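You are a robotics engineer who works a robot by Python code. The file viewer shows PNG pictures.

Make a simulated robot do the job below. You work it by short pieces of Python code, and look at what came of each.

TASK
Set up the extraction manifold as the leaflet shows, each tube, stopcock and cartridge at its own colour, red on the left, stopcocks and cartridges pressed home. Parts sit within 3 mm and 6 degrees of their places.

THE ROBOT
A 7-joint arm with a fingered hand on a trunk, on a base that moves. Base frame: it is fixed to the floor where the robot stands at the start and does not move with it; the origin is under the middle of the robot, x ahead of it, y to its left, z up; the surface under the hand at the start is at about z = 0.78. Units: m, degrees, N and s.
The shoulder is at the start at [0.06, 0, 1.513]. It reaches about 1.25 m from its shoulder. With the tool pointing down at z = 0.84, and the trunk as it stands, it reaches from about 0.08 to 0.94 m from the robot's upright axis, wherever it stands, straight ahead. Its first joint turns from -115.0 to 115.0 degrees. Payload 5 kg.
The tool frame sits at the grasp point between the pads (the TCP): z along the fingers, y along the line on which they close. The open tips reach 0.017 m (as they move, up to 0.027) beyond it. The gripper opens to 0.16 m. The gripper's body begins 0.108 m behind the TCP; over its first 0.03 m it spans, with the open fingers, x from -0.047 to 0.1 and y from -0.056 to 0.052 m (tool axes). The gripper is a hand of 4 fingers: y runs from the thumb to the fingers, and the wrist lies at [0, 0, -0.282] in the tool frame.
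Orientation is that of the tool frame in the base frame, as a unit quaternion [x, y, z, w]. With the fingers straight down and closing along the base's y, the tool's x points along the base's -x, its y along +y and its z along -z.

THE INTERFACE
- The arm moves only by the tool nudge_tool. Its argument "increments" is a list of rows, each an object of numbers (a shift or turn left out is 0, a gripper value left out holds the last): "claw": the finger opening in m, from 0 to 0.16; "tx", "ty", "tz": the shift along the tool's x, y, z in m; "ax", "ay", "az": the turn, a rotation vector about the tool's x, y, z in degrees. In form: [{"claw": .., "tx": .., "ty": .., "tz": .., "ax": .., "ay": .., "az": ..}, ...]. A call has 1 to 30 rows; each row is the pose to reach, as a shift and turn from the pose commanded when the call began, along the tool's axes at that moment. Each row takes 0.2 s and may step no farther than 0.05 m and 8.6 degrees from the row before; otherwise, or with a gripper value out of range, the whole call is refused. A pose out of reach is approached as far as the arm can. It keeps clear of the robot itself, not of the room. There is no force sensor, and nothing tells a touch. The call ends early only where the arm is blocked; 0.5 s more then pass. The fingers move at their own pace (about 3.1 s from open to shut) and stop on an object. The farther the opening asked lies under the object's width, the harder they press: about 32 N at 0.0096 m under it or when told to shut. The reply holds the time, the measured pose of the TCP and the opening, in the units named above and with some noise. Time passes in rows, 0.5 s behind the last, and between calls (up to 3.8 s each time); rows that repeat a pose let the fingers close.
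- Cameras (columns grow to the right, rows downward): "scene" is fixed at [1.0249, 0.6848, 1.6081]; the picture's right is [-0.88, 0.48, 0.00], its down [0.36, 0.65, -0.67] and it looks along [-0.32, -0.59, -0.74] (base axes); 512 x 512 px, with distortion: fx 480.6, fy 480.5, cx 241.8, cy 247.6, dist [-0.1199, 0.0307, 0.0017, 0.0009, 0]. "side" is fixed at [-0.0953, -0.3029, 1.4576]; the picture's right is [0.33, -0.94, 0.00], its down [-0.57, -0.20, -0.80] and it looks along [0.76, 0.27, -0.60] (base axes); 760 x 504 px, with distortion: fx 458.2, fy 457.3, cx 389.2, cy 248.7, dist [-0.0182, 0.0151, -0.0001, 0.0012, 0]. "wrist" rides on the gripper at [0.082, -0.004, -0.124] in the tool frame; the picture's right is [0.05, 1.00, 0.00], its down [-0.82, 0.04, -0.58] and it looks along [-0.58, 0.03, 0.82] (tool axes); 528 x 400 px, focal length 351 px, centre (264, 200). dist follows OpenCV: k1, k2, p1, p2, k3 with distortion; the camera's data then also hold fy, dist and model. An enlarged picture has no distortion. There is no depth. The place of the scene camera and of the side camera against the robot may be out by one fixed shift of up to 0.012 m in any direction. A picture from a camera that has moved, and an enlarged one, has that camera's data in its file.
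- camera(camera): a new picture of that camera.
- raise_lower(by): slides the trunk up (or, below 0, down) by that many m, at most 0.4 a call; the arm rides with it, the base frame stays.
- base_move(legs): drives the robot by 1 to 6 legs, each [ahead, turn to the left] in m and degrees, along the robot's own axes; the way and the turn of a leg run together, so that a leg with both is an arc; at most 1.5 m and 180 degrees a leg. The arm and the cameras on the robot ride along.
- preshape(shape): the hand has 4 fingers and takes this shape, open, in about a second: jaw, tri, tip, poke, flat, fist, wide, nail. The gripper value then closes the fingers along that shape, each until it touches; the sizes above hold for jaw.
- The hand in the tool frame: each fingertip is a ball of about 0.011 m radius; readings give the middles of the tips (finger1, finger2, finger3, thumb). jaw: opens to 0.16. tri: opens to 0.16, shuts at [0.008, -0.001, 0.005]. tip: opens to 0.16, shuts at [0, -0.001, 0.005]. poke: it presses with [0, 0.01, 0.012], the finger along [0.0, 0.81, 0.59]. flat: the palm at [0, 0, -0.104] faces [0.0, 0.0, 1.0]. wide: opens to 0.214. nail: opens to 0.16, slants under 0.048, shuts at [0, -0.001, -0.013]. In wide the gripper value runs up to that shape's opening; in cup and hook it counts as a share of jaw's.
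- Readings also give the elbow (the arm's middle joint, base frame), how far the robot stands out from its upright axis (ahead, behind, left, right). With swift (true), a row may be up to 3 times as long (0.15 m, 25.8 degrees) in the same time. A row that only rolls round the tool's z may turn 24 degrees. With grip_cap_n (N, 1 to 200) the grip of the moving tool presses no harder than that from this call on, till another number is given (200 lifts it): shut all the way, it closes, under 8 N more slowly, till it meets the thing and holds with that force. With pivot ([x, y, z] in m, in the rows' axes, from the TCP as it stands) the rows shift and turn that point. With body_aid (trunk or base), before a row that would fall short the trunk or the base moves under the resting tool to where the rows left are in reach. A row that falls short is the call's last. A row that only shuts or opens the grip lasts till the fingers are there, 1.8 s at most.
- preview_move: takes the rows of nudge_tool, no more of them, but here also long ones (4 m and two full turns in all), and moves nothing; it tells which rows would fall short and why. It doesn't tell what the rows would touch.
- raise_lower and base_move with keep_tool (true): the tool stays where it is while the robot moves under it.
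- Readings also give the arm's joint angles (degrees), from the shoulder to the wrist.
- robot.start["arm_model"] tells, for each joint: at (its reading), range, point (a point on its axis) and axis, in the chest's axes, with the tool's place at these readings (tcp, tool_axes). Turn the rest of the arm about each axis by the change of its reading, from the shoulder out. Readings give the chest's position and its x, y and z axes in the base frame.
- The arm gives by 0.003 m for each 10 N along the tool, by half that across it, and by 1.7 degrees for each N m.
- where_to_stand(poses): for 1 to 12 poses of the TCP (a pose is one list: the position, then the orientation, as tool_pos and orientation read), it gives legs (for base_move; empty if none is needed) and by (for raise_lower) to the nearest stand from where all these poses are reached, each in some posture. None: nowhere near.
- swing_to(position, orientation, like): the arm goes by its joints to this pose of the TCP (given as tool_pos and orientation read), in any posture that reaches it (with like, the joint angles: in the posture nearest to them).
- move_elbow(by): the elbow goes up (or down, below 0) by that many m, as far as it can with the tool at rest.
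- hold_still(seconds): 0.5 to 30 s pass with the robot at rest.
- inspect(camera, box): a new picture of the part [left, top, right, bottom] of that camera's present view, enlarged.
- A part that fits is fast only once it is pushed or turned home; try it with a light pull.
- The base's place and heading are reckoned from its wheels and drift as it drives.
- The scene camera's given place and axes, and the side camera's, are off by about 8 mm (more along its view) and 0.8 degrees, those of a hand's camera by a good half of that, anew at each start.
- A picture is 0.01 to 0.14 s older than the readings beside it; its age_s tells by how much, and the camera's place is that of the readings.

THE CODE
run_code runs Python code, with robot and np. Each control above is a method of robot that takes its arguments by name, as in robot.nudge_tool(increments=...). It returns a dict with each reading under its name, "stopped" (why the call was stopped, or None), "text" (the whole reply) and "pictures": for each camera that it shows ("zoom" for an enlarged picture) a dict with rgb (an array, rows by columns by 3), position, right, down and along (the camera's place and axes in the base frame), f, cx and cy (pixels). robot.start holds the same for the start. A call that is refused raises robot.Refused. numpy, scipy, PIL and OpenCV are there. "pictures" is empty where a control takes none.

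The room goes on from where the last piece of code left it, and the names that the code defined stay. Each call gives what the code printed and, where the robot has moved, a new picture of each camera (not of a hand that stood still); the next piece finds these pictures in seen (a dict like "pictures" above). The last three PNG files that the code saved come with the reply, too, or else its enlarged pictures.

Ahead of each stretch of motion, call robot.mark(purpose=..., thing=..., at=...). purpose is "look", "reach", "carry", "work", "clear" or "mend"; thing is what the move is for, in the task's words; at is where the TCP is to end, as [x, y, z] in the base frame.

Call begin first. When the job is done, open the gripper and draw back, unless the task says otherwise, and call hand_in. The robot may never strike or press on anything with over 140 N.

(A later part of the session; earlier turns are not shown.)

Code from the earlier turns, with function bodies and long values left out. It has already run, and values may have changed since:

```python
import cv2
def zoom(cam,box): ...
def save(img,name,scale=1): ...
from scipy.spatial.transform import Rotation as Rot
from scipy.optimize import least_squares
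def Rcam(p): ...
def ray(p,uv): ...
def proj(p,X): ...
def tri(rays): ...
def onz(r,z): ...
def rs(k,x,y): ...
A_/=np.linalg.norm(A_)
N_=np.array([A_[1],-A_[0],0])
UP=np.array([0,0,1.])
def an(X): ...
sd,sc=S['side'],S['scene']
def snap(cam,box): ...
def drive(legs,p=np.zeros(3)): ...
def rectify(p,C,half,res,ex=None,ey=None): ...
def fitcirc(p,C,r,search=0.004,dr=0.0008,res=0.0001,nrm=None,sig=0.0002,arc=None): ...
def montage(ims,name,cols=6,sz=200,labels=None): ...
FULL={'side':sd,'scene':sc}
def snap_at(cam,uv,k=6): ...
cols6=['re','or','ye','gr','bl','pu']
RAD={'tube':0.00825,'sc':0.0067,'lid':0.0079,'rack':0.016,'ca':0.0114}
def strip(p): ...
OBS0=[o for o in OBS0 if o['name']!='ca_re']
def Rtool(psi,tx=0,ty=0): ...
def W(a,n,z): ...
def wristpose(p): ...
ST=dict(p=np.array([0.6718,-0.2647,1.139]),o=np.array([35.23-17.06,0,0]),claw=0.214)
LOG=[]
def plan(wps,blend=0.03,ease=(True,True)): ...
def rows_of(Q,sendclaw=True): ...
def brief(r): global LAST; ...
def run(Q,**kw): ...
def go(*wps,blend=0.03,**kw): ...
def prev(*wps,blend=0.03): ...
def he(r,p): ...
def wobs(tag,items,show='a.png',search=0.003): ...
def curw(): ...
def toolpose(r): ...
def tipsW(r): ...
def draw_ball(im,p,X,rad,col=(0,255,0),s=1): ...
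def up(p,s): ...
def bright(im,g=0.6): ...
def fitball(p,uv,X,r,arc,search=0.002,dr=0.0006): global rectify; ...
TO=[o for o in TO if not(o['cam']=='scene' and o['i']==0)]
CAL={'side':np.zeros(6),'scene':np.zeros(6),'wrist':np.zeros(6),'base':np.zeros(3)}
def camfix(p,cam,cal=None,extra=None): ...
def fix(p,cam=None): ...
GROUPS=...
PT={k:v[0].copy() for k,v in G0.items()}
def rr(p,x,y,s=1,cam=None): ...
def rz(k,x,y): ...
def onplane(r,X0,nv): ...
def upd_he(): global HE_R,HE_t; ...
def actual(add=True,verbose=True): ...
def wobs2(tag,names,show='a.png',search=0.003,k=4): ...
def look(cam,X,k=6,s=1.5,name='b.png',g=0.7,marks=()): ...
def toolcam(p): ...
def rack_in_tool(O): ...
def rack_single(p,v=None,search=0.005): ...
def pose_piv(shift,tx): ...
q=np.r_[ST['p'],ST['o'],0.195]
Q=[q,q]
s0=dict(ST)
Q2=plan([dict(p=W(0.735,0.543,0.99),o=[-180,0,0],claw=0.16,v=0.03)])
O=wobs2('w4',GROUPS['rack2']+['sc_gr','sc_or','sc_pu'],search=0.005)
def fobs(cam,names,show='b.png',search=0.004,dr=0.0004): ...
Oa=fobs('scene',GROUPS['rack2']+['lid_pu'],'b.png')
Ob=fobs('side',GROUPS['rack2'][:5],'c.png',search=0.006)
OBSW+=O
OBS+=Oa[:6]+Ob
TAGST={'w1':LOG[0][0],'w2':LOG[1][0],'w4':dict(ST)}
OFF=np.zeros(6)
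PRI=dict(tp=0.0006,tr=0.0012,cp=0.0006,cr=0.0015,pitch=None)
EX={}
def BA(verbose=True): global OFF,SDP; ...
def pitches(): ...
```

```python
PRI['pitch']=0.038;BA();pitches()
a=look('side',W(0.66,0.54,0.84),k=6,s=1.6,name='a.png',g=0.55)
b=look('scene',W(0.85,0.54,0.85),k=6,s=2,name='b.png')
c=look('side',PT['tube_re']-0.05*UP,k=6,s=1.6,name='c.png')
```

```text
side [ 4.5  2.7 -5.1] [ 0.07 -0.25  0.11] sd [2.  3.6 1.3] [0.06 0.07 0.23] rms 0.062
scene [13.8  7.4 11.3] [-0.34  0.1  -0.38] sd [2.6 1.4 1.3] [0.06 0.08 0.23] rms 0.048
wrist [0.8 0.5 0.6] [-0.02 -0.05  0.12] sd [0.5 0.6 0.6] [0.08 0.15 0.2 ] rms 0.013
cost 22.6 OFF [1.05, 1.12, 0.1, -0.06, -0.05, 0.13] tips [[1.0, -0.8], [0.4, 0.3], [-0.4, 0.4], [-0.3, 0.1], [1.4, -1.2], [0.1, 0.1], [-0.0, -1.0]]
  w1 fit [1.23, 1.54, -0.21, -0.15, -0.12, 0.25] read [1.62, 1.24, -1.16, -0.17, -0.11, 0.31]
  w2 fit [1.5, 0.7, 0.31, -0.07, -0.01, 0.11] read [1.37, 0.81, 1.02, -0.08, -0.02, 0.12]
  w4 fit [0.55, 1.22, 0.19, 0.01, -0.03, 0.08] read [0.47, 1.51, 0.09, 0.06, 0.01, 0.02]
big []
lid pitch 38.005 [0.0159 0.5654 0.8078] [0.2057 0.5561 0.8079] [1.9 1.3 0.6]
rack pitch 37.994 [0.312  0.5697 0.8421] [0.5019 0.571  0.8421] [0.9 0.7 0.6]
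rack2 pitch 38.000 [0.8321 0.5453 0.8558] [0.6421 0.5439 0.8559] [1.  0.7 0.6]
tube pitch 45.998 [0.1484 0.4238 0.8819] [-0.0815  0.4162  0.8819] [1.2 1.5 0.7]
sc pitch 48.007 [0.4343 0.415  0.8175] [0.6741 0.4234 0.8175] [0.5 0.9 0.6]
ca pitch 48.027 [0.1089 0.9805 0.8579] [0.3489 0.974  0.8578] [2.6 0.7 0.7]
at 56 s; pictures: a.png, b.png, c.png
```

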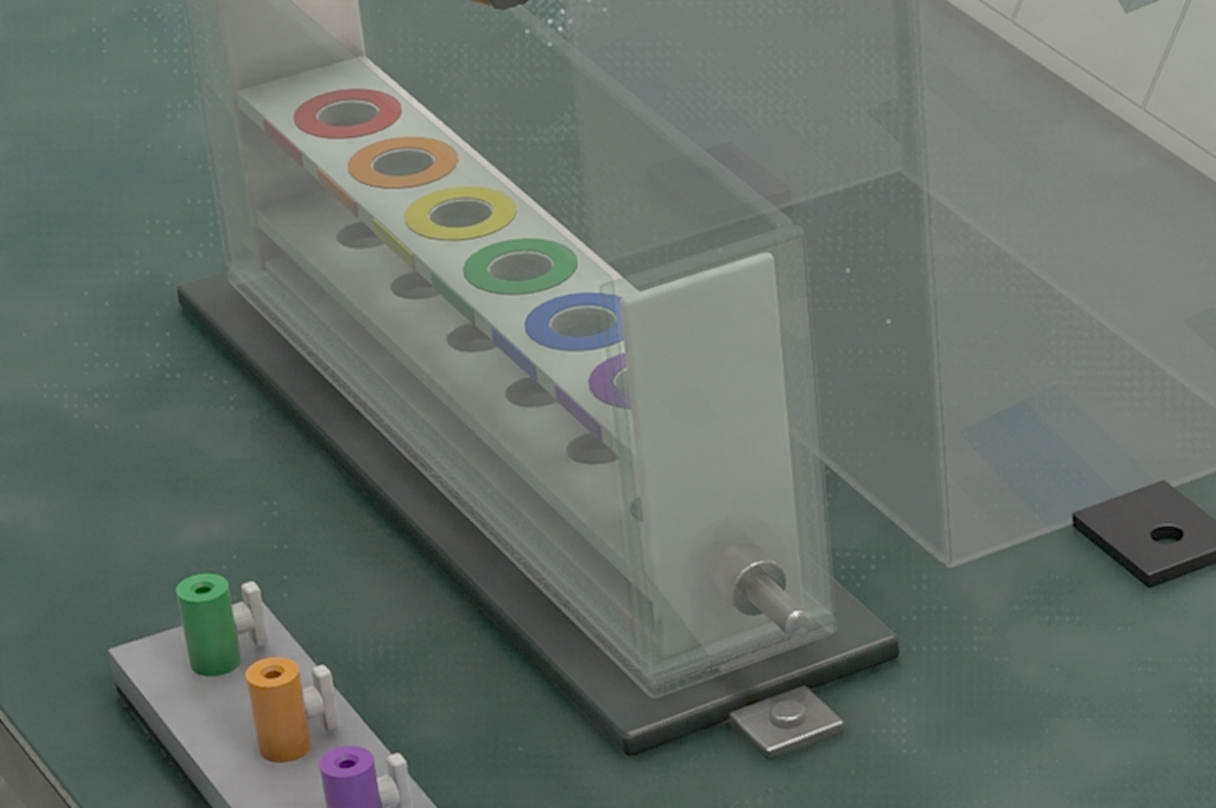

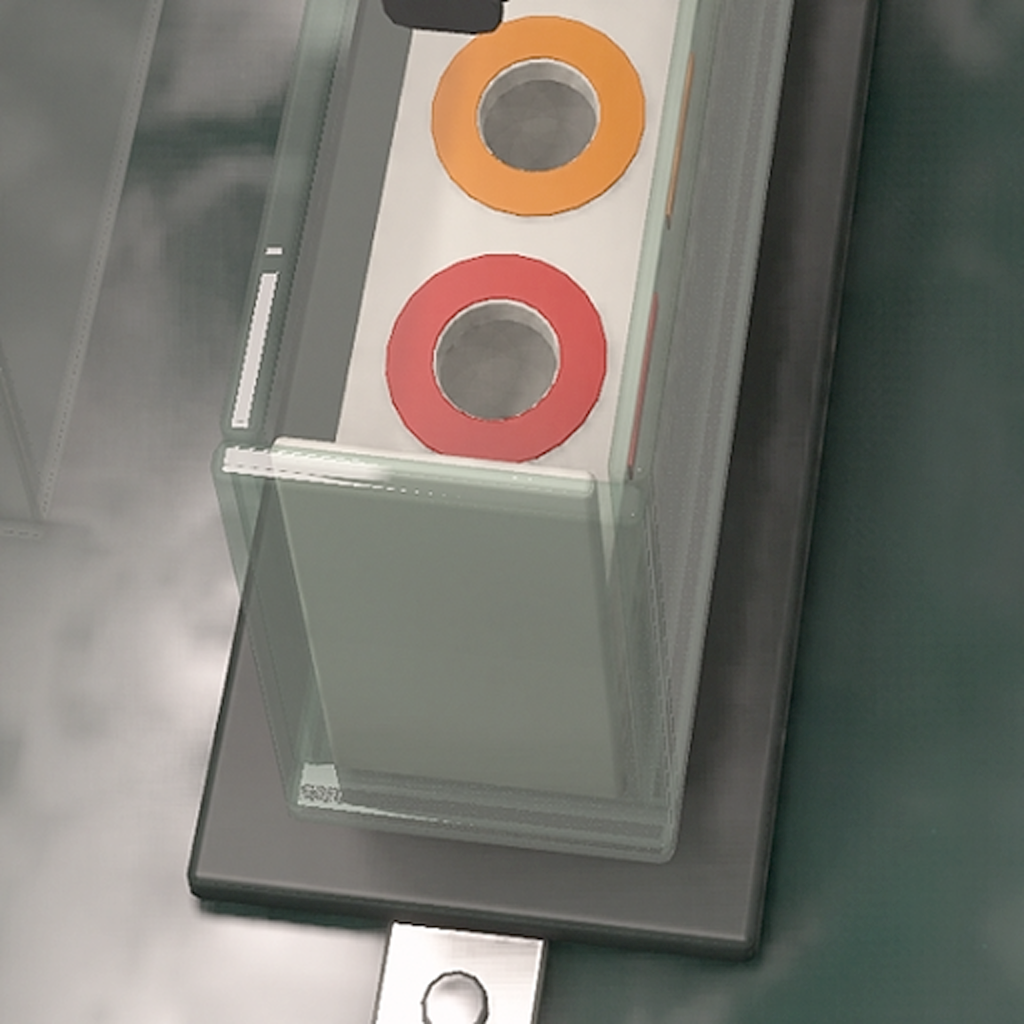

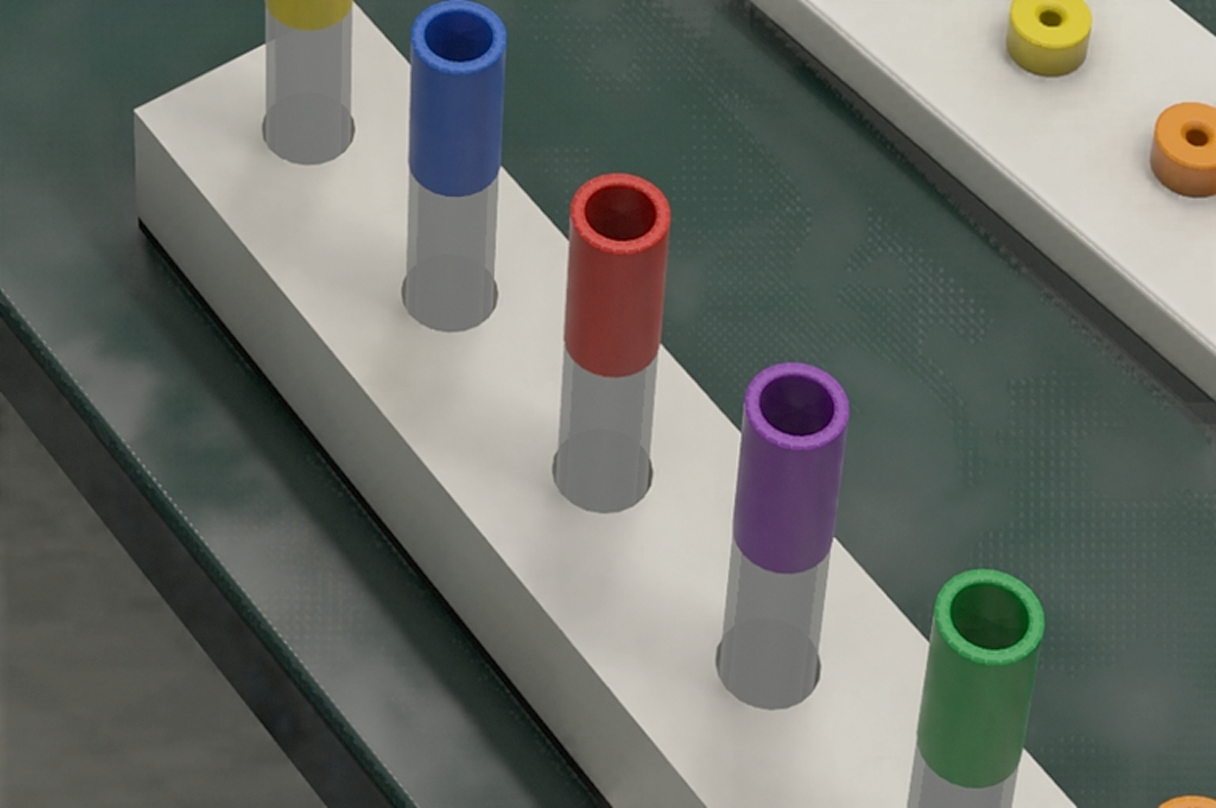

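```python
robot.mark(purpose='reach',thing='red tube',at=(PT['tube_re']).tolist())
r=robot.preshape(shape='tip');ST['claw']=0.16;brief(r)
```

```text
t 56.9 stop None an [0.735  0.5442 0.9905] err mm [-0.   1.2  0.5] rot err [-0.03 -0.11  0.07] w 0.16 J [14.8, 79.3, 49.9, 116.1, 81.6, -49.5, 28.6] chest z 1.5116
  tips [[0.0301, 0.1244, -0.014], [-0.0001, 0.0903, 0.0076], [-0.0304, 0.1237, -0.0141], [0.0, -0.0926, 0.0034]]
at 57 s; pictures: scene, wrist, side
```

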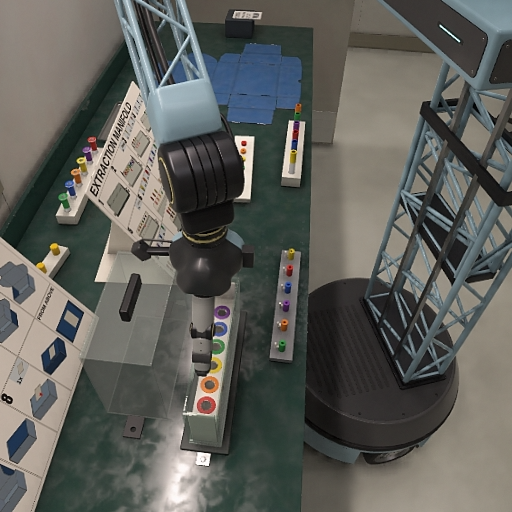

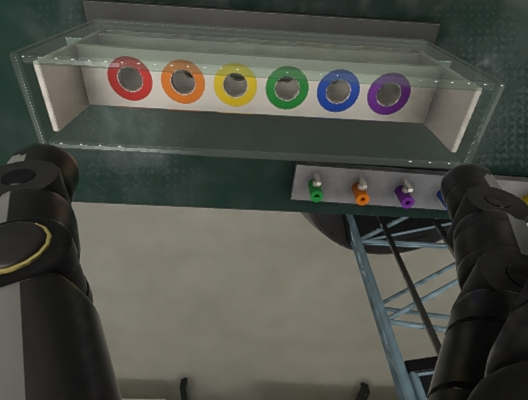

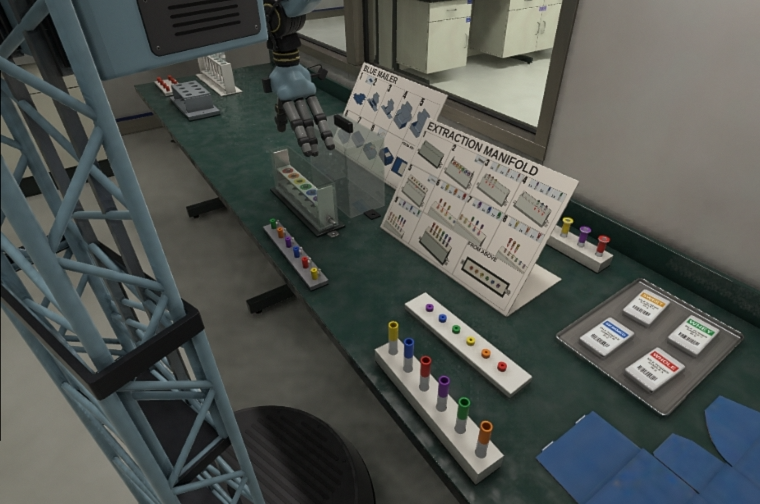

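```python
def cmd(p): return np.array(p)-OFF[:3]
X=PT['tube_re']
wps=[dict(p=W(0.45,0.46,1.0),o=[-140,-4,0],claw=0.105),dict(p=X+W(0.03,0,0.08),o=[-93,-10,0],claw=0.04),dict(p=cmd(X+W(0,0,0.03)),o=[-90,-10,0],claw=0.034,v=0.03)]
prev(*wps,blend=0.08)
r=go(*wps,blend=0.08)
```

```text
18 rows: would fall short: row 9, 10, 11, 12, 13, 14 (row 9: joint 4 at its end (1 is at the shoulder); short by 0.022 m and 3.0 degrees; another posture of the arm reaches the last pose; with body_aid the robot looks for a place from which the rows are in reach)
fingertips at the last pose, as now bent (base frame): [[0.491, -0.241, 0.947], [0.449, -0.249, 0.921], [0.456, -0.29, 0.947], [0.301, -0.144, 0.892]]
t 59.2 stop None an [0.4003 0.4561 0.9933] err mm [344.8  36.4  81.5] rot err [  5.13   1.8  -43.61] w 0.0879 J [35.1, 71.0, 25.1, 146.5, 37.9, -46.6, 5.5] chest z 1.5143
  tips [[0.0292, 0.1205, -0.011], [-0.0003, 0.0487, 0.0062], [-0.0301, 0.1188, -0.0094], [0.0002, -0.0594, 0.0044]]
at 59 s; pictures: scene, wrist, side
```

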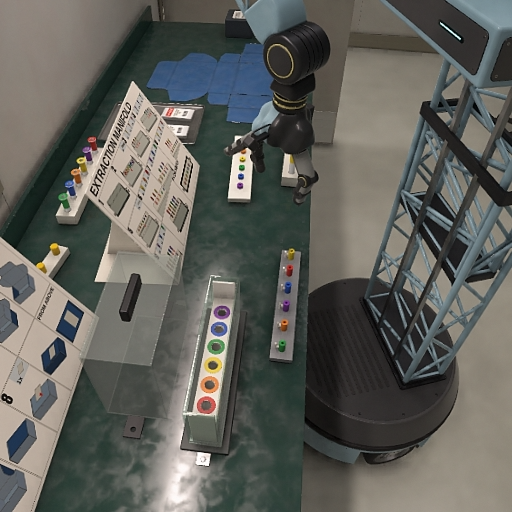

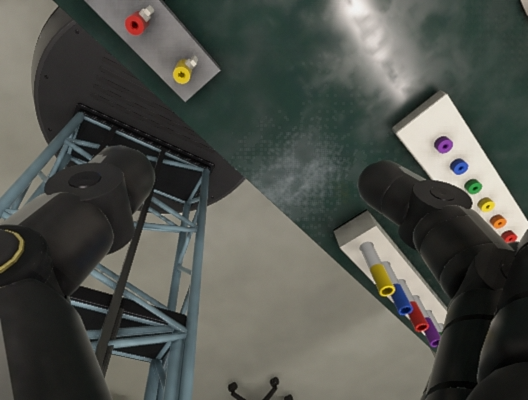

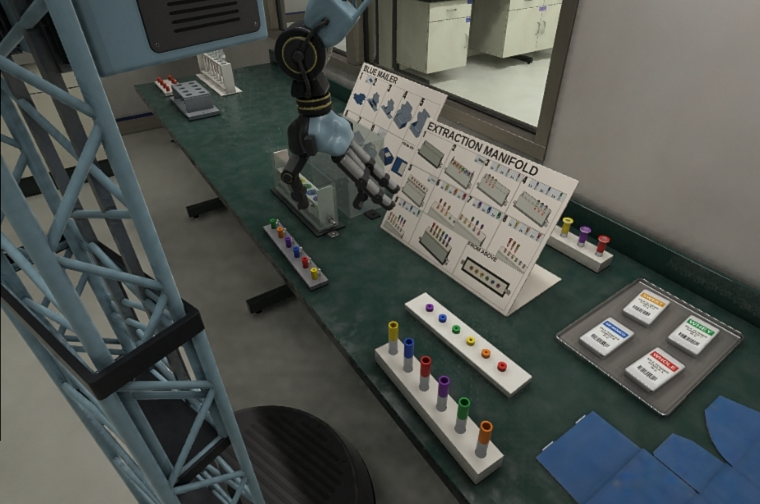

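```python
print(LAST['text'])
s_=dict(ST);ST.update(LOG[-2][0]);Q=plan(wps,0.08);ST.update(s_)
for i in(7,8,9): print(i+1,an(Q[i,:3]),Q[i,3:])
print(robot.preview_move(increments=[dict(tx=0)])['text'])
print(tipsW(LAST))
t,R=wristpose(curw());print(an(t))
def toO(R,o0):
    return least_squares(lambda o:Rot.from_matrix(R@Rtool(*o).T).as_rotvec(),o0).x
print(toO(R,Q[8,3:6]))
```

```text
t: 59.2
tool_pos: [0.6035, 0.0639, 0.9933]
orientation: [0.994, 0.097, 0.002, 0.041]
width: 0.0879
shape: tip
fingertips: [[0.0292, 0.1205, -0.011], [-0.0003, 0.0487, 0.0062], [-0.0301, 0.1188, -0.0094], [0.0002, -0.0594, 0.0044]]
joint angles: [35.1, 71.0, 25.1, 146.5, 37.9, -46.6, 5.5]
elbow: [0.6607, -0.189, 1.6406]
out of reach, approached as far as the arm can: row 9 (row 9: joint 4 at its end (1 is at the shoulder); short by 0.032 m and 4.0 degrees)
joints allow a turn about the tool's z of: [180.0, -320.0]
trunk travel left (down, up): [-0.868, 0.122]
robot x, y, heading: [0.2918, 0.1942, -16.9]
stands out: [0.559, 0.31, 0.35, 0.35]
chest position: [0.2896, 0.1994, 1.5143]
chest axes: [[0.956, -0.2934, 0.0001], [0.2934, 0.956, 0.0004], [-0.0002, -0.0003, 1.0]]
8 [0.4141 0.4572 0.9954] [-135.4221   -4.6068    0.        0.0987]
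9 [0.3703 0.4514 0.9916] [-129.6947   -5.3156    0.        0.0907]
10 [0.3265 0.4467 0.987 ] [-124.0238   -6.0395    0.        0.0829]
every row is in reach
fingertips at the last pose, as now bent (base frame): [[0.657, -0.047, 1.014], [0.614, 0.016, 0.991], [0.598, -0.057, 1.013], [0.594, 0.123, 0.983]]
[[ 0.6553 -0.0474  1.014 ]
 [ 0.6127  0.0157  0.9911]
 [ 0.5968 -0.0573  1.0125]
 [ 0.5923  0.1217  0.984 ]]
[0.4006 0.4561 0.9924]
[-133.6182   -4.6753   -0.1417]
at 59 s; pictures: scene, wrist, side
```

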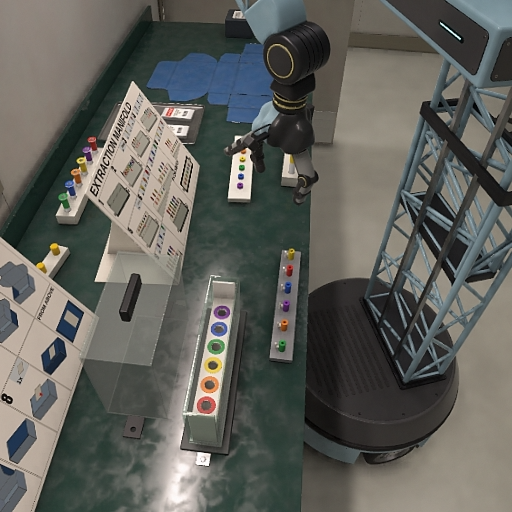

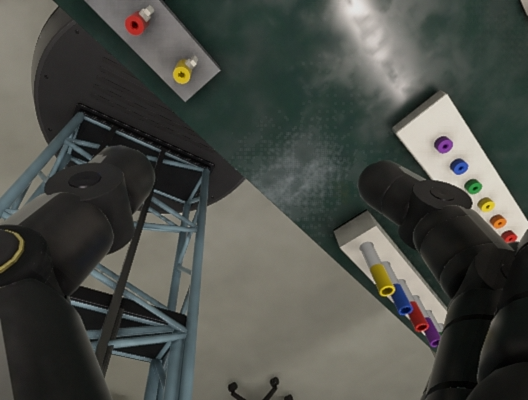

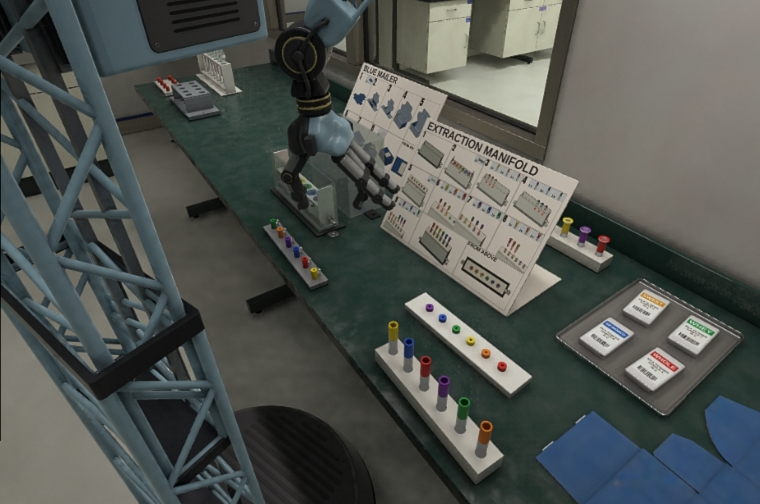

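```python
import re,json,time
def ptips(row):
    tx=robot.preview_move(increments=[{k:float(v) for k,v in row.items()}])['text']
    m=re.search(r'\(base frame\): (\[\[.*\]\])',tx);return np.array(json.loads(m.group(1)))
def get_cmd(R0,n=8):
    # dithered previews: fingertips at three poses give the commanded frame
    def avg(sh,rv):
        out=[]
        for k in range(n):
            dw=np.ones(3)*((k+.5)/n-.5)*0.001;t=np.array(sh)+R0.T@dw
            out.append(ptips(dict(tx=t[0],ty=t[1],tz=t[2],ax=rv[0],ay=rv[1],az=rv[2]))-dw)
        return np.mean(out,0)
    poses=[([0,0,0],[0,0,0]),([0,0,0],[0,0,120]),([0,0,0],[100,0,0]),([0.3,0,0],[0,0,0]),([0,0.3,0],[0,0,0])]
    M=[avg(*p) for p in poses]
    def res(v):
        R=Rot.from_rotvec(v[3:6]).as_matrix()@R0;T=v[6:].reshape(4,3)
        return np.concatenate([(v[:3]+(np.array(sh)+T@Rot.from_rotvec(np.radians(rv)).as_matrix().T)@R.T-m).ravel() for (sh,rv),m in zip(poses,M)])
    s=least_squares(res,np.r_[LAST['tool_pos'],0,0,0,np.ravel(LAST['fingertips'])]);print('res mm',np.abs(s.fun).max()*1e3,'tips',s.x[6:].reshape(4,3))
    return s.x[:3],Rot.from_rotvec(s.x[3:6]).as_matrix()@R0
t0=time.time();pc,Rc=get_cmd(R);print(an(pc),toO(Rc,[-133,-4,0]),time.time()-t0)
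```

```text
res mm 0.09897986411944171 tips [[ 0.03   0.121 -0.011]
 [-0.     0.049  0.006]
 [-0.03   0.119 -0.01 ]
 [ 0.    -0.06   0.005]]
[0.4019 0.4568 0.9934] [-133.6763   -4.7384   -0.1281] 9.435354232788086
at 59 s; pictures: scene, wrist, side
```

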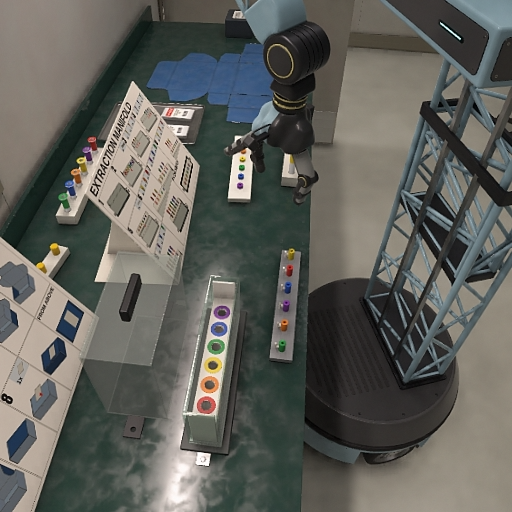

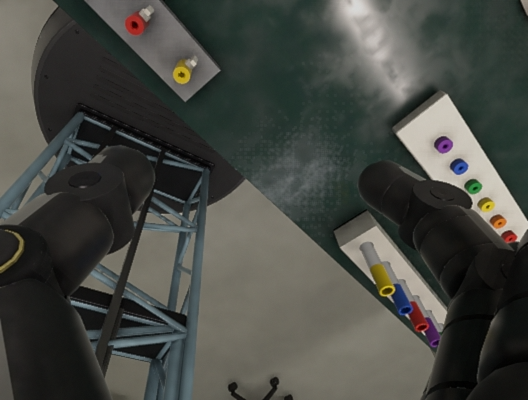

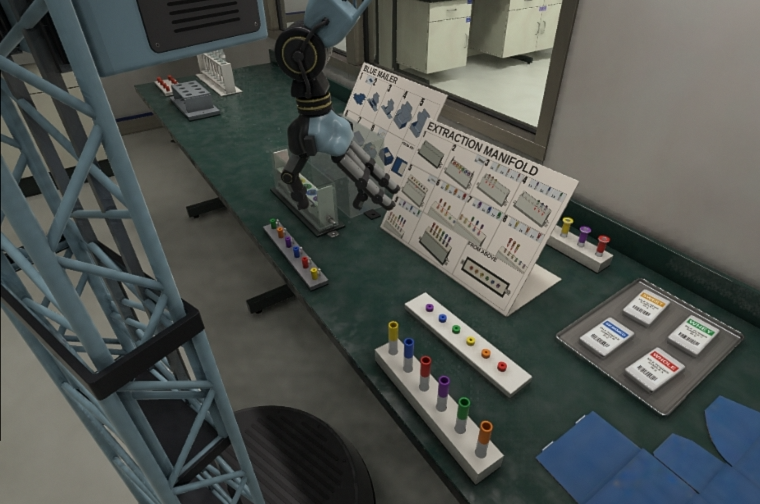

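```python
for t_ in list(TAGST):
    s=TAGST[t_];Rn=Rot.from_rotvec(OFF[3:]).as_matrix()@Rtool(*s['o']);TAGST[t_]=dict(p=s['p']+OFF[:3],o=toO(Rn,s['o']),claw=s['claw'])
OFF=np.zeros(6)
ST.update(p=pc,o=toO(Rc,[-133,-4,0]),claw=0.0907)
t,R=actual()
O=wobs2('w5',['sc_re','sc_ye','lid_pu','lid_bl','lid_gr','lid_ye','lid_or','tube_ye','tube_bl','tube_re'],k=6)
```

```text
actual [0.4005 0.4561 0.9925] err [-1.36 -0.68 -0.94] rot [0.06 0.02 0.06] he [  81.4   -4.7 -123. ]
sc_re [-1.58 -0.95  0.  ] 6.75 1.0
sc_ye [-1.39 -1.02  0.  ] 6.77 0.99
lid_pu [-0.36 -1.48  0.  ] 7.77 0.82
lid_bl [ 0.04 -1.51  0.  ] 7.8 0.72
lid_gr [ 0.36 -1.52  0.  ] 7.81 0.74
lid_ye [ 0.72 -1.57  0.  ] 7.81 0.79
lid_or [ 0.99 -1.55  0.  ] 7.83 0.78
tube_ye [-0.13 -0.42  0.  ] 8.26 0.75
tube_bl [ 0.27 -0.43  0.  ] 8.24 0.79
tube_re [ 0.51 -0.49  0.  ] 8.23 0.76
at 59 s; pictures: a.png
```

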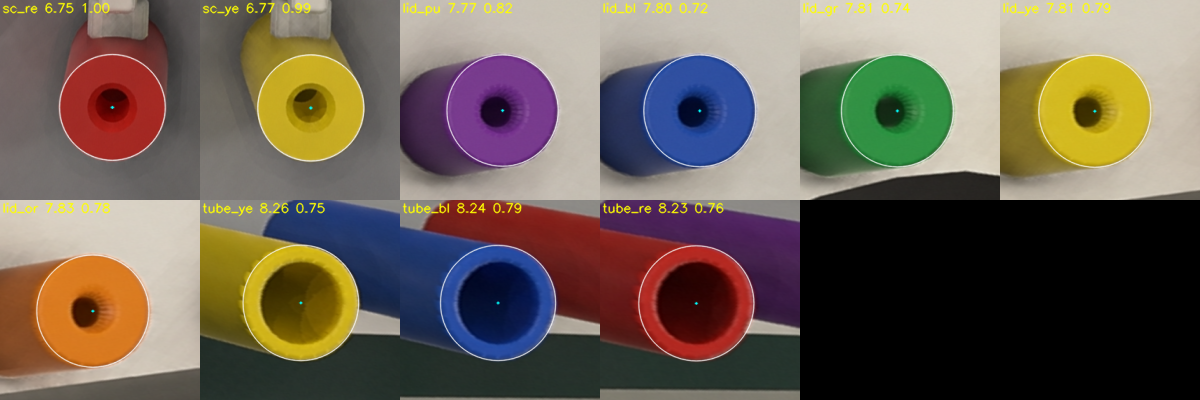

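```python
OBSW+=O;TAGST['w5']=dict(ST);BA();pitches()
fs,fc=fix(sd,'side'),fix(sc,'scene')
for nm,a,b in [('leaf TL',(426,120),(90,195)),('leaf TR',(578,180),(132,81)),('leaf BR',(505,316),(198,167))]:
    X,e=tri([ray(fs,a),ray(fc,b)]);print(nm,an(X),e[0])
print('leaf BL',an(onz(ray(fs,(380,234)),0.782)),'foot back R',an(onz(ray(fs,(561,280)),0.783)),'foot back L',an(onz(ray(fc,(95,281)),0.783)))
print('leaf2',an(onz(ray(fs,(331,158)),0.782)),an(onz(ray(fc,(30,500)),0.782)),an(tri([ray(fs,(446,105)),ray(fc,(0,238))])[0]),an(onz(ray(fc,(96,317)),0.782)))
print('splash',[an(onz(rz('cD',*uv),0.782)) for uv in [(572,0),(100,795)]],an(onz(rz('sD',1140,598),0.782)))
print('splash top',an(onplane(rz('sD',1140,283),W(0,1.05,0),N_)),an(onplane(rz('sD',1140,283),W(0,1.065,0),N_)))
print('cover',[an(onz(rz('cA',*uv),0.783)) for uv in [(214,737),(318,262)]],an(onz(rz('sA',803,390),0.783)),an(tri([rz('sA',597,24),rz('cA',25,232)])[0]),an(tri([rz('sA',672,58),rz('cA',62,43)])[0]))
print('ca holder',[an(onz(rz('cD',*uv),0.782)) for uv in [(383,641),(506,646)]],an(onz(rz('sD',733,698),0.782)),an(onz(rz('sD',850,622),0.782)))
```

```text
side [ 3.8  3.  -4.8] [ 0.12 -0.23  0.04] sd [1.2 1.9 1.2] [0.04 0.06 0.12] rms 0.062
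scene [15.4  6.4 11.6] [-0.3   0.17 -0.47] sd [1.5 0.9 1.1] [0.05 0.05 0.12] rms 0.050
wrist [0.3 0.4 0.2] [-0.01  0.    0.24] sd [0.4 0.4 0.4] [0.06 0.09 0.11] rms 0.016
cost 28.0 OFF [-0.27, -0.09, 0.09, 0.0, -0.01, 0.02] tips [[1.0, -0.7], [0.4, 0.3], [-0.5, 0.4], [-0.4, 0.2], [1.4, -1.0], [0.2, 0.1], [0.2, -1.0]]
  w1 fit [-0.11, 0.48, -0.21, -0.09, -0.08, 0.12] read [0.59, 0.13, -1.16, -0.12, -0.06, 0.18]
  w2 fit [0.32, -0.39, 0.3, -0.02, 0.02, -0.01] read [0.35, -0.3, 1.02, -0.03, 0.03, -0.01]
  w4 fit [-0.87, -0.13, 0.24, 0.09, 0.02, -0.05] read [-0.6, 0.37, 0.09, 0.14, 0.05, -0.11]
  w5 fit [-0.4, -0.32, 0.02, 0.01, -0.02, 0.04] read [-1.36, -0.68, -0.94, 0.06, 0.02, 0.06]
big []
lid pitch 38.009 [0.0153 0.5644 0.808 ] [0.2051 0.5554 0.8082] [1.  0.7 0.6]
rack pitch 37.998 [0.3115 0.5692 0.8422] [0.5015 0.5709 0.8422] [0.5 0.4 0.5]
rack2 pitch 38.001 [0.8318 0.5456 0.8561] [0.6418 0.5439 0.8561] [0.7 0.5 0.6]
tube pitch 46.004 [0.148  0.4231 0.8822] [-0.0819  0.4151  0.8822] [0.7 0.8 0.6]
sc pitch 48.028 [0.434  0.4147 0.8178] [0.674  0.4234 0.8178] [0.4 0.5 0.6]
ca pitch 48.041 [0.1078 0.9798 0.8576] [0.3479 0.9736 0.8576] [1.3 0.6 0.6]
leaf TL [0.5348 0.7991 1.0402] 0.0009335579614128106
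leaf TR [0.1212 0.8297 1.0463] 0.00011164736065733139
leaf BR [0.1128 0.6826 0.7826] 0.0013900373034277105
leaf BL [0.5061 0.6402 0.782 ] foot back R [0.1186 0.8679 0.783 ] foot back L [0.5387 0.8473 0.783 ]
leaf2 [0.9729 0.7607 0.782 ] [1.0017 0.8209 0.782 ] [0.6328 0.9474 1.0166] [0.6321 0.816  0.782 ]
splash [array([-0.0799,  1.0696,  0.782 ]), array([0.4634, 1.0744, 0.782 ])] [0.0493 1.0722 0.782 ]
splash top [0.0685 1.05   0.8754] [0.0743 1.065  0.8663]
cover [array([0.8327, 0.6205, 0.783 ]), array([0.6189, 0.6195, 0.783 ])] [0.6156 0.7307 0.783 ] [0.765  0.6709 1.01  ] [0.6859 0.6796 1.0096]
ca holder [array([0.372 , 0.9977, 0.782 ]), array([0.3696, 0.9479, 0.782 ])] [0.0848 0.9549 0.782 ] [0.0858 1.0045 0.782 ]
at 59 s; pictures: none, as the robot has not moved
```

```python
BOX={'table':([-1,0.369,0.7],[2.5,1.07,0.782]),'tank':([0.598,0.515,0.78],[0.876,0.574,0.914]),'cover':([0.615,0.618,0.78],[0.835,0.733,0.985]),'handle':([0.68,0.665,0.98],[0.77,0.69,1.012]),
 'leaf2':([0.63,0.76,0.78],[1.06,1.0,1.04]),'tubeholder':([-0.106,0.392,0.78],[0.173,0.448,0.815]),'scholder':([0.41,0.395,0.78],[0.70,0.445,0.793]),'lid':([-0.03,0.525,0.78],[0.25,0.597,0.80]),
 'caholder':([0.084,0.947,0.78],[0.373,1.005,0.812]),'wall':([-1,1.068,0.7],[2.5,1.3,2.5]),'pegs':([0.46,0.9,0.78],[0.65,1.0,0.83])}
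CYL={}
for c in cols6:
    CYL['tube_'+c]=(an(PT['tube_'+c]),0.0083,0.1);CYL['sc_'+c]=(an(PT['sc_'+c]),0.0068,0.03);CYL['ca_'+c]=(an(PT['ca_'+c]),0.0115,0.05)
MAN=np.array([A_,N_,UP])
def segd(P,a,b):
    t=np.clip(((P-a)*(b-a)).sum(-1)/((b-a)**2).sum(-1),0,1);return np.linalg.norm(P-(a+t[...,None]*(b-a)),axis=-1)
def dists(P):
    out={}
    for k,(lo,hi) in BOX.items():
        d=np.maximum(np.array(lo)-P,P-np.array(hi));out[k]=np.linalg.norm(np.maximum(d,0),axis=-1)+np.minimum(d.max(-1),0)
    for k,(c,r_,h) in CYL.items():
        d=np.stack([np.linalg.norm(P[...,:2]-c[:2],axis=-1)-r_,np.maximum(P[...,2]-c[2],c[2]-h-P[...,2])],-1);out[k]=np.linalg.norm(np.maximum(d,0),axis=-1)+np.minimum(d.max(-1),0)
    a=np.clip(P[...,0],0.11,0.54);f=np.stack([0.683-0.108*(a-0.113),0*a+0.782],-1);t=np.stack([0.830-0.075*(a-0.121),0*a+1.046],-1);b=np.stack([0.868-0.05*(a-0.119),0*a+0.782],-1)
    q=P[...,1:];d2=np.minimum(segd(q,f,t),segd(q,t,b));cr=lambda u,v:u[...,0]*v[...,1]-u[...,1]*v[...,0]
    ins=(cr(t-f,q-f)<0)&(cr(b-t,q-t)<0);out['leaflet']=np.hypot(np.where(ins,0,d2),P[...,0]-a)
    return out
SHAPE='tip';HELD=[]
def chain(pts,rs,n=4):
    out=[]
    for i in range(len(pts)-1):
        for t in np.linspace(0,1,n,endpoint=False): out.append(np.r_[np.array(pts[i])*(1-t)+np.array(pts[i+1])*t,rs[i]*(1-t)+rs[i+1]*t])
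    return out
def handpts(c):
    S=[];h=c/2
    for x in(-0.03,0,0.03):
        if x==0 or SHAPE=='jaw': S+=chain([(x,h+.0105,.006),(x,h*.85+.021,-.018),(x,h*.55+.035,-.052),(x,.036,-.108)],[.0105,.0115,.0125,.013])
        else: S+=chain([(x,.123,-.012),(x,.105,-.033),(x,.08,-.06),(x,.036,-.108)],[.0105,.0115,.0125,.013])
    S+=chain([(0,-h-.0125,.004),(0,-h*.85-.023,-.018),(0,-h*.55-.037,-.052),(0,-.04,-.108)],[.0125,.014,.016,.016])
    for x in(-.025,.025):
        for y in(-.03,.03): S+=[[x,y,-.13,.028]]
    S+=[[.085,0,-.125,.022],[0,0,-.2,.05],[0,0,-.282,.062]]
    return np.array(S+list(HELD))
def clear(Q,report=0.02,skip=()):
    Q=np.r_[[np.r_[ST['p'],ST['o'],ST['claw']]],Q];Qd=np.concatenate([np.linspace(Q[i],Q[i+1],4)[1:] for i in range(len(Q)-1)])
    H=np.array([handpts(q[6]) for q in Qd]);P=np.array([(q[:3]+h[:,:3]@Rtool(*q[3:6]).T)@MAN.T for q,h in zip(Qd,H)])
    out={}
    for k,d in dists(P).items():
        if k in skip: continue
        d=d-H[...,3];i=np.unravel_index(d.argmin(),d.shape)
        if d[i]<report: out[k]=(round(d[i]*1e3,1),int(i[0]//3+1),int(i[1]))
    return out
def reach(Q):
    idx=np.unique(np.linspace(0,len(Q)-1,min(30,len(Q))).round().astype(int))
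    tx=robot.preview_move(increments=rows_of(Q[idx],False))['text'].split('\n')[0];return tx.startswith('every row is in reach'),tx
def check(*wps,blend=0.03,skip=()):
    Q=plan(list(wps),blend);ok,tx=reach(Q);c=clear(Q,skip=skip);print(len(Q),'rows;',tx,';',c);return Q,ok,c
def go(*wps,blend=0.03,skip=(),minc=0.0,**kw):
    Q,ok,c=check(*wps,blend=blend,skip=skip)
    if not ok or any(v[0]<minc*1e3 for v in c.values()): raise RuntimeError('check failed, nothing moved')
    return run(Q,**kw)
_run=run
def run(Q,**kw):
    r=_run(Q,**kw)
    if 'out of reach' in r['text']: print(r['text']);raise RuntimeError('fell short')
    return r
X=PT['tube_re']
wps=[dict(p=W(0.31,0.52,0.955),o=[-120,-6,0],claw=0.07),dict(p=X+W(0.06,0.04,0.06),o=[-95,-10,0],claw=0.04),dict(p=cmd(X+W(0,0,0.03)),o=[-90,-10,0],claw=0.034,v=0.03)]
robot.mark(purpose='reach',thing='red tube',at=(PT['tube_re']).tolist())
r=go(*wps,blend=0.08,minc=0.008)
```

```text
11 rows; every row is in reach ; {'tube_re': (np.float64(16.4), 11, 36)}
t 62.0 stop None an [0.054  0.4206 0.9123] err mm [-2.4  0.5  0.1] rot err [-0.05 -0.04 -0.05] w 0.0343 J [70.2, 71.1, -4.2, 131.4, -24.0, -30.9, -31.6] chest z 1.5097
  tips [[0.0305, 0.1237, -0.013], [0.0, 0.0254, 0.0057], [-0.0299, 0.1203, -0.0088], [-0.0001, -0.0291, 0.0035]]
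at 62 s; pictures: scene, wrist, side
```

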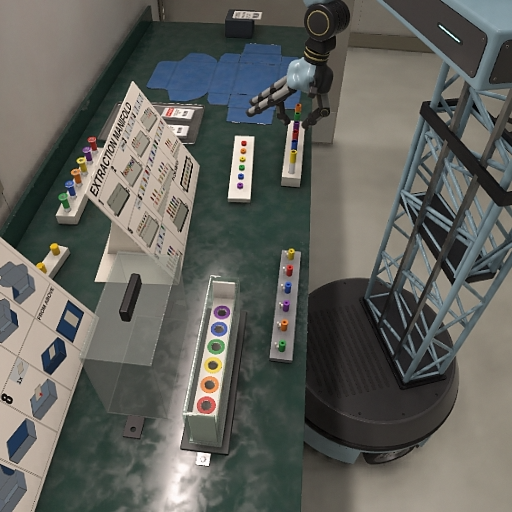

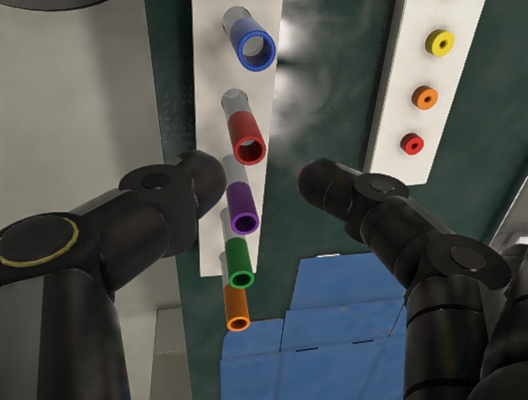

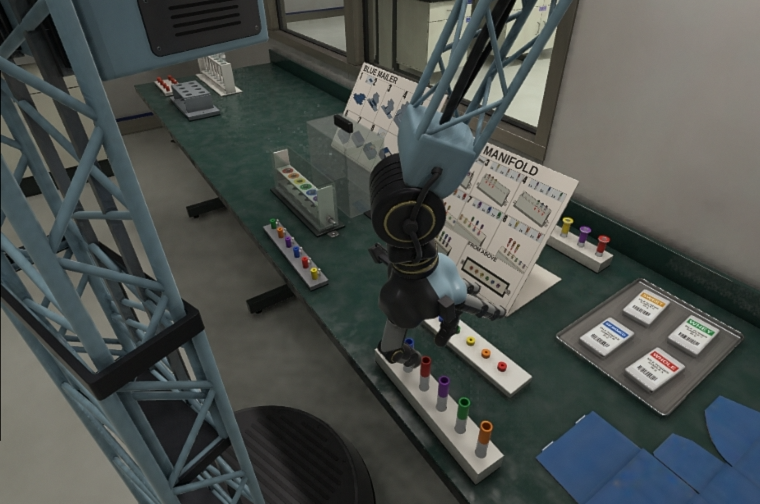

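```python
t,R=actual()
O=wobs2('w6',['tube_bl','tube_re','tube_pu','tube_gr','tube_or','lid_ye','lid_or','lid_re'],k=6,show=None)
def tipobs(tag,rs=(0.0105,0.0125),show='a.png'):
    vs=[];lb=[];out=[];pw=curw()
    for i,r_,arc in[(1,rs[0],(120,285)),(3,rs[1],(-105,60))]:
        Xt=np.array(LAST['fingertips'][i]);uv=proj(toolcam(pw),Xt)[0];p=snap_at('wrist',uv,k=4);q=toolcam(p)
        f=fitball(q,proj(q,Xt)[0],Xt,r_,arc,dr=0.0006);vs.append(bright(f['vis'],.5));lb.append('%.2f %.2f'%(f['r']*1e3,f['inl']))
        out.append(dict(Xt=Xt,i=i,cam='wrist',p=strip(p),uv=f['uv'],tag=tag));print(i,Xt,'seen on x=0:',onplane(ray(q,f['uv']),np.zeros(3),np.array([1.,0,0])))
    if show: montage(vs,show,cols=2,sz=350,labels=lb)
    return out
To=tipobs('w6')
OBSW+=O;TAGST['w6']=dict(ST);BA();pitches()
p=snap_at('scene',proj(fix(sc,'scene'),t+0.05*UP+0.02*N_)[0],k=5)
# outline of the fingers in the tool's y-z plane
tt=ST['p']+EX['w6'][:3];Rr=Rtool(*ST['o'])
im,ok,_,_=rectify(fix(p),tt+Rr@np.array([0,0.02,-0.05]),0.11,0.00022,Rr[:,1],Rr[:,2]);im=bright(im,.6).copy()
for y in np.arange(-0.08,0.131,0.01):
    u=int(round((y-0.02+0.11)/0.00022));cv2.line(im,(u,0),(u,1000),(0,255,0) if abs(y)<1e-6 else (90,140,90),1);cv2.putText(im,'%d'%round(y*1e3),(u+1,990),0,0.4,(255,255,0))
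for z in np.arange(-0.15,0.051,0.01):
    u=int(round((z+0.05+0.11)/0.00022));cv2.line(im,(0,u),(1000,u),(0,255,0) if abs(z)<1e-6 else (90,140,90),1);cv2.putText(im,'%d'%round(z*1e3),(1,u-1),0,0.4,(255,255,0))
save(im,'b.png')
```

```text
actual [0.0538 0.4212 0.9127] err [-2.6   1.17  0.57] rot [-0.11  0.01 -0.02] he [  81.1   -3.9 -124.1]
tube_bl [-0.97 -0.13  0.  ] 8.14 1.0
tube_re [-0.76 -0.15  0.  ] 8.16 0.9
tube_pu [-0.53 -0.15  0.  ] 8.09 0.85
tube_gr [-0.37 -0.21  0.  ] 8.12 0.92
tube_or [-0.1  -0.13  0.  ] 8.16 0.93
lid_ye [-0.98 -0.39  0.  ] 7.99 0.82
lid_or [-1.01 -0.1   0.  ] 7.75 0.76
lid_re [-0.95 -0.19  0.  ] 7.78 0.78
1 [0.     0.0254 0.0057] seen on x=0: [0.     0.0255 0.0054]
3 [-0.0001 -0.0291  0.0035] seen on x=0: [ 0.     -0.0288  0.0025]
side [ 3.   3.8 -5.4] [ 0.12 -0.26 -0.03] sd [0.7 1.2 1.1] [0.04 0.05 0.07] rms 0.062
scene [15.6  5.8 11.5] [-0.3   0.14 -0.54] sd [1.  0.8 1.1] [0.05 0.04 0.07] rms 0.051
wrist [0.4 0.3 0.2] [ 0.01 -0.06  0.29] sd [0.3 0.3 0.4] [0.05 0.06 0.07] rms 0.025
cost 34.4 OFF [-0.68, 0.09, 0.13, -0.02, -0.01, 0.01] tips [[1.1, -0.8], [0.4, 0.2], [-0.4, 0.4], [-0.4, 0.2], [1.3, -1.0], [0.1, 0.1], [0.2, -1.0]]
  w1 fit [-0.36, 0.55, -0.33, -0.1, -0.08, 0.12] read [0.51, 0.11, -1.2, -0.12, -0.07, 0.18]
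  w2 fit [0.04, -0.33, 0.16, -0.03, 0.02, -0.02] read [0.27, -0.32, 0.98, -0.03, 0.02, -0.01]
  w4 fit [-1.04, 0.06, 0.17, 0.08, 0.02, -0.06] read [-0.52, 0.39, 0.06, 0.14, 0.06, -0.11]
  w5 fit [-0.56, -0.46, -0.12, 0.01, -0.02, 0.03] read [-1.29, -0.71, -0.98, 0.07, 0.02, 0.05]
  w6 fit [-1.7, 0.81, 0.83, -0.08, -0.0, -0.01] read [-2.6, 1.17, 0.57, -0.11, 0.01, -0.02]
big []
lid pitch 38.010 [0.0151 0.564  0.8077] [0.2049 0.5551 0.8079] [0.5 0.5 0.6]
rack pitch 37.999 [0.3113 0.5691 0.8421] [0.5013 0.5709 0.8421] [0.3 0.4 0.5]
rack2 pitch 38.000 [0.8316 0.5461 0.856 ] [0.6416 0.5441 0.856 ] [0.5 0.5 0.5]
tube pitch 45.983 [0.1479 0.4228 0.8819] [-0.0818  0.4145  0.8818] [0.4 0.5 0.5]
sc pitch 48.022 [0.434  0.4147 0.8176] [0.6739 0.4238 0.8176] [0.4 0.4 0.5]
ca pitch 48.024 [0.1072 0.9794 0.8575] [0.3472 0.9735 0.8575] [0.7 0.6 0.6]
at 62 s; pictures: a.png, b.png
```

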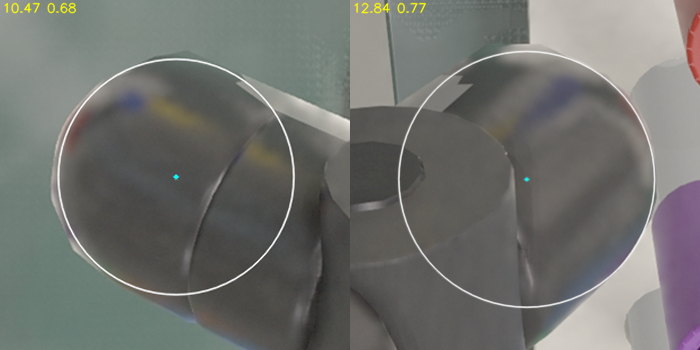

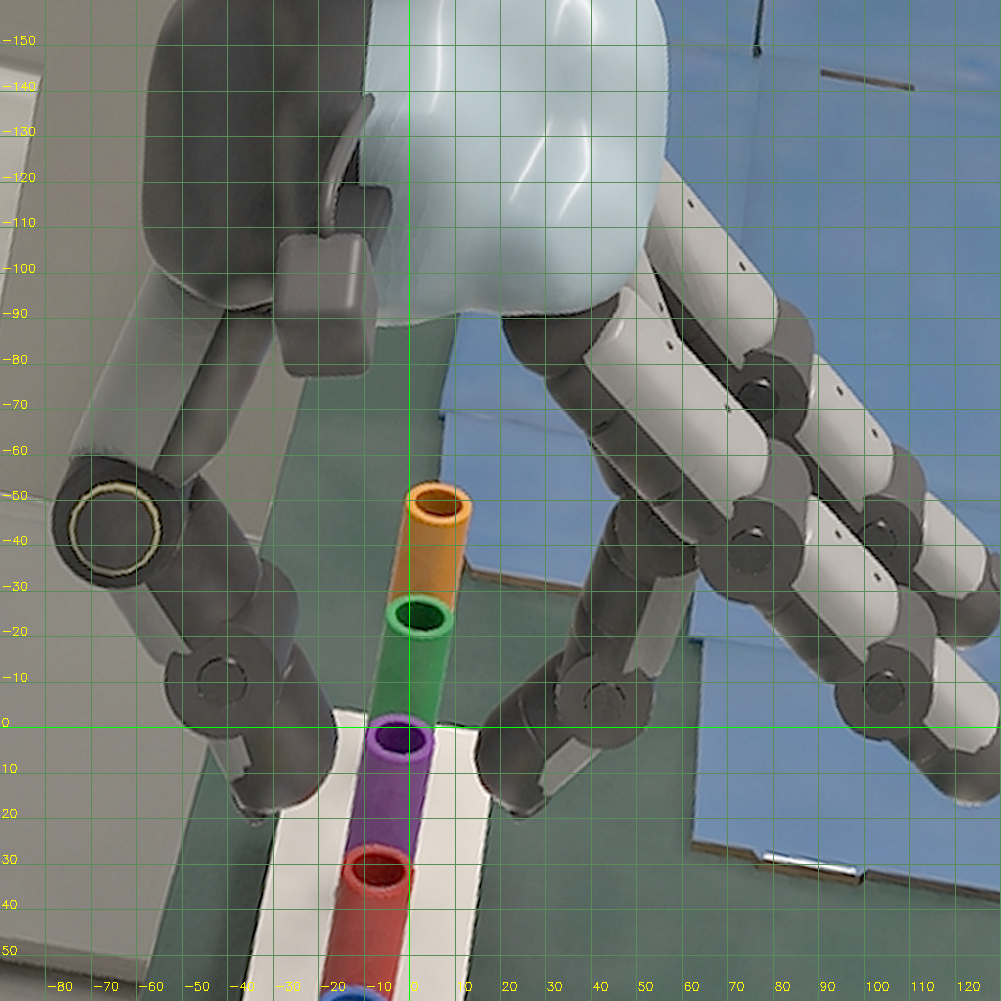

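```python
def handpts(c):
    S=[];h=c/2;k=max(0,1-h/0.08)
    for x in(-0.03,0,0.03):
        if x==0 or SHAPE=='jaw': S+=chain([(x,h+.0105,.006),(x,h+.0105+.0215*k-.007*(1-k),-.0105*k-.019*(1-k)),(x,.047+h*.3,-.047),(x,.033,-.108)],[.0105,.0115,.0125,.013])
        else: S+=chain([(x,.123,-.012),(x,.105,-.033),(x,.08,-.06),(x,.036,-.108)],[.0105,.0115,.0125,.013])
    S+=chain([(0,-h-.0125,.0035),(0,-h-.0125-.0125*k,-.0185),(0,-.053-h*.45,-.052),(0,-.038,-.108)],[.0125,.014,.016,.016])
    for x in(-.025,.025):
        for y in(-.03,.03): S+=[[x,y,-.13,.028]]
    S+=[[.085,0,-.125,.022],[0,0,-.2,.05],[0,0,-.282,.062]]
    return np.array(S+list(HELD))
def locate(O,verbose=True):
    "true tool pose minus commanded, from hand-camera sightings of known points"
    t0=ST['p'];R0=Rtool(*ST['o']);tt,RR=wristpose(O[0]['p']);dm=np.r_[tt-t0,Rot.from_matrix(RR@R0.T).as_rotvec()]
    rays=[ray(toolcam(o['p']),o['uv']) for o in O];X=[PT[o['name']] for o in O]
    def res(v):
        R=Rot.from_rotvec(v[3:]).as_matrix()@R0;e=np.concatenate([np.cross(R.T@(x-t0-v[:3])-o,d) for x,(o,d) in zip(X,rays)])/0.00015
        return np.r_[e,(v-dm)[:3]/0.0008,(v-dm)[3:]/0.0012,v[:3]/0.0012,v[3:]/0.0015]
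    s=least_squares(res,dm,loss='soft_l1',f_scale=2,x_scale=1e-3);v=s.x
    if verbose: print('true-cmd',np.round(an(v[:3])*1e3,2),np.round(np.degrees(an(v[3:])),2),'max res mm %.2f'%(np.abs(s.fun[:-12]).max()*.15))
    return v
def grip(claw,**kw):
    r=robot.nudge_tool(increments=[dict(claw=claw)],**kw);ST['claw']=claw;brief(r);return r
E=locate(O)
def tube_grasp(c): return PT['tube_'+c]+W(0,-0.00075,-0.0031)
Q,ok,c_=check(dict(p=tube_grasp('re')-E[:3],claw=0.027,v=0.016))
q=Q[-1].copy();q[6]=0.0
run(np.r_[Q,[q]],grip_cap_n=8)
```

```text
true-cmd [-1.69  0.81  0.86] [-0.07  0.01 -0.01] max res mm 0.11
4 rows; every row is in reach ; {'tube_re': (np.float64(3.9), 4, 12)}
t 65.4 stop None an [0.0564 0.417  0.8779] err mm [-1.4 -0.9 -0.1] rot err [-0.05 -0.04 -0.05] w 0.0137 J [69.7, 75.7, -4.6, 128.4, -23.4, -32.6, -31.7] chest z 1.5097
  tips [[0.0301, 0.102, 0.0026], [-0.0002, 0.0151, 0.0063], [-0.0302, 0.0995, 0.0031], [0.0002, -0.0198, 0.0032]]
at 65 s; pictures: scene, wrist, side
```

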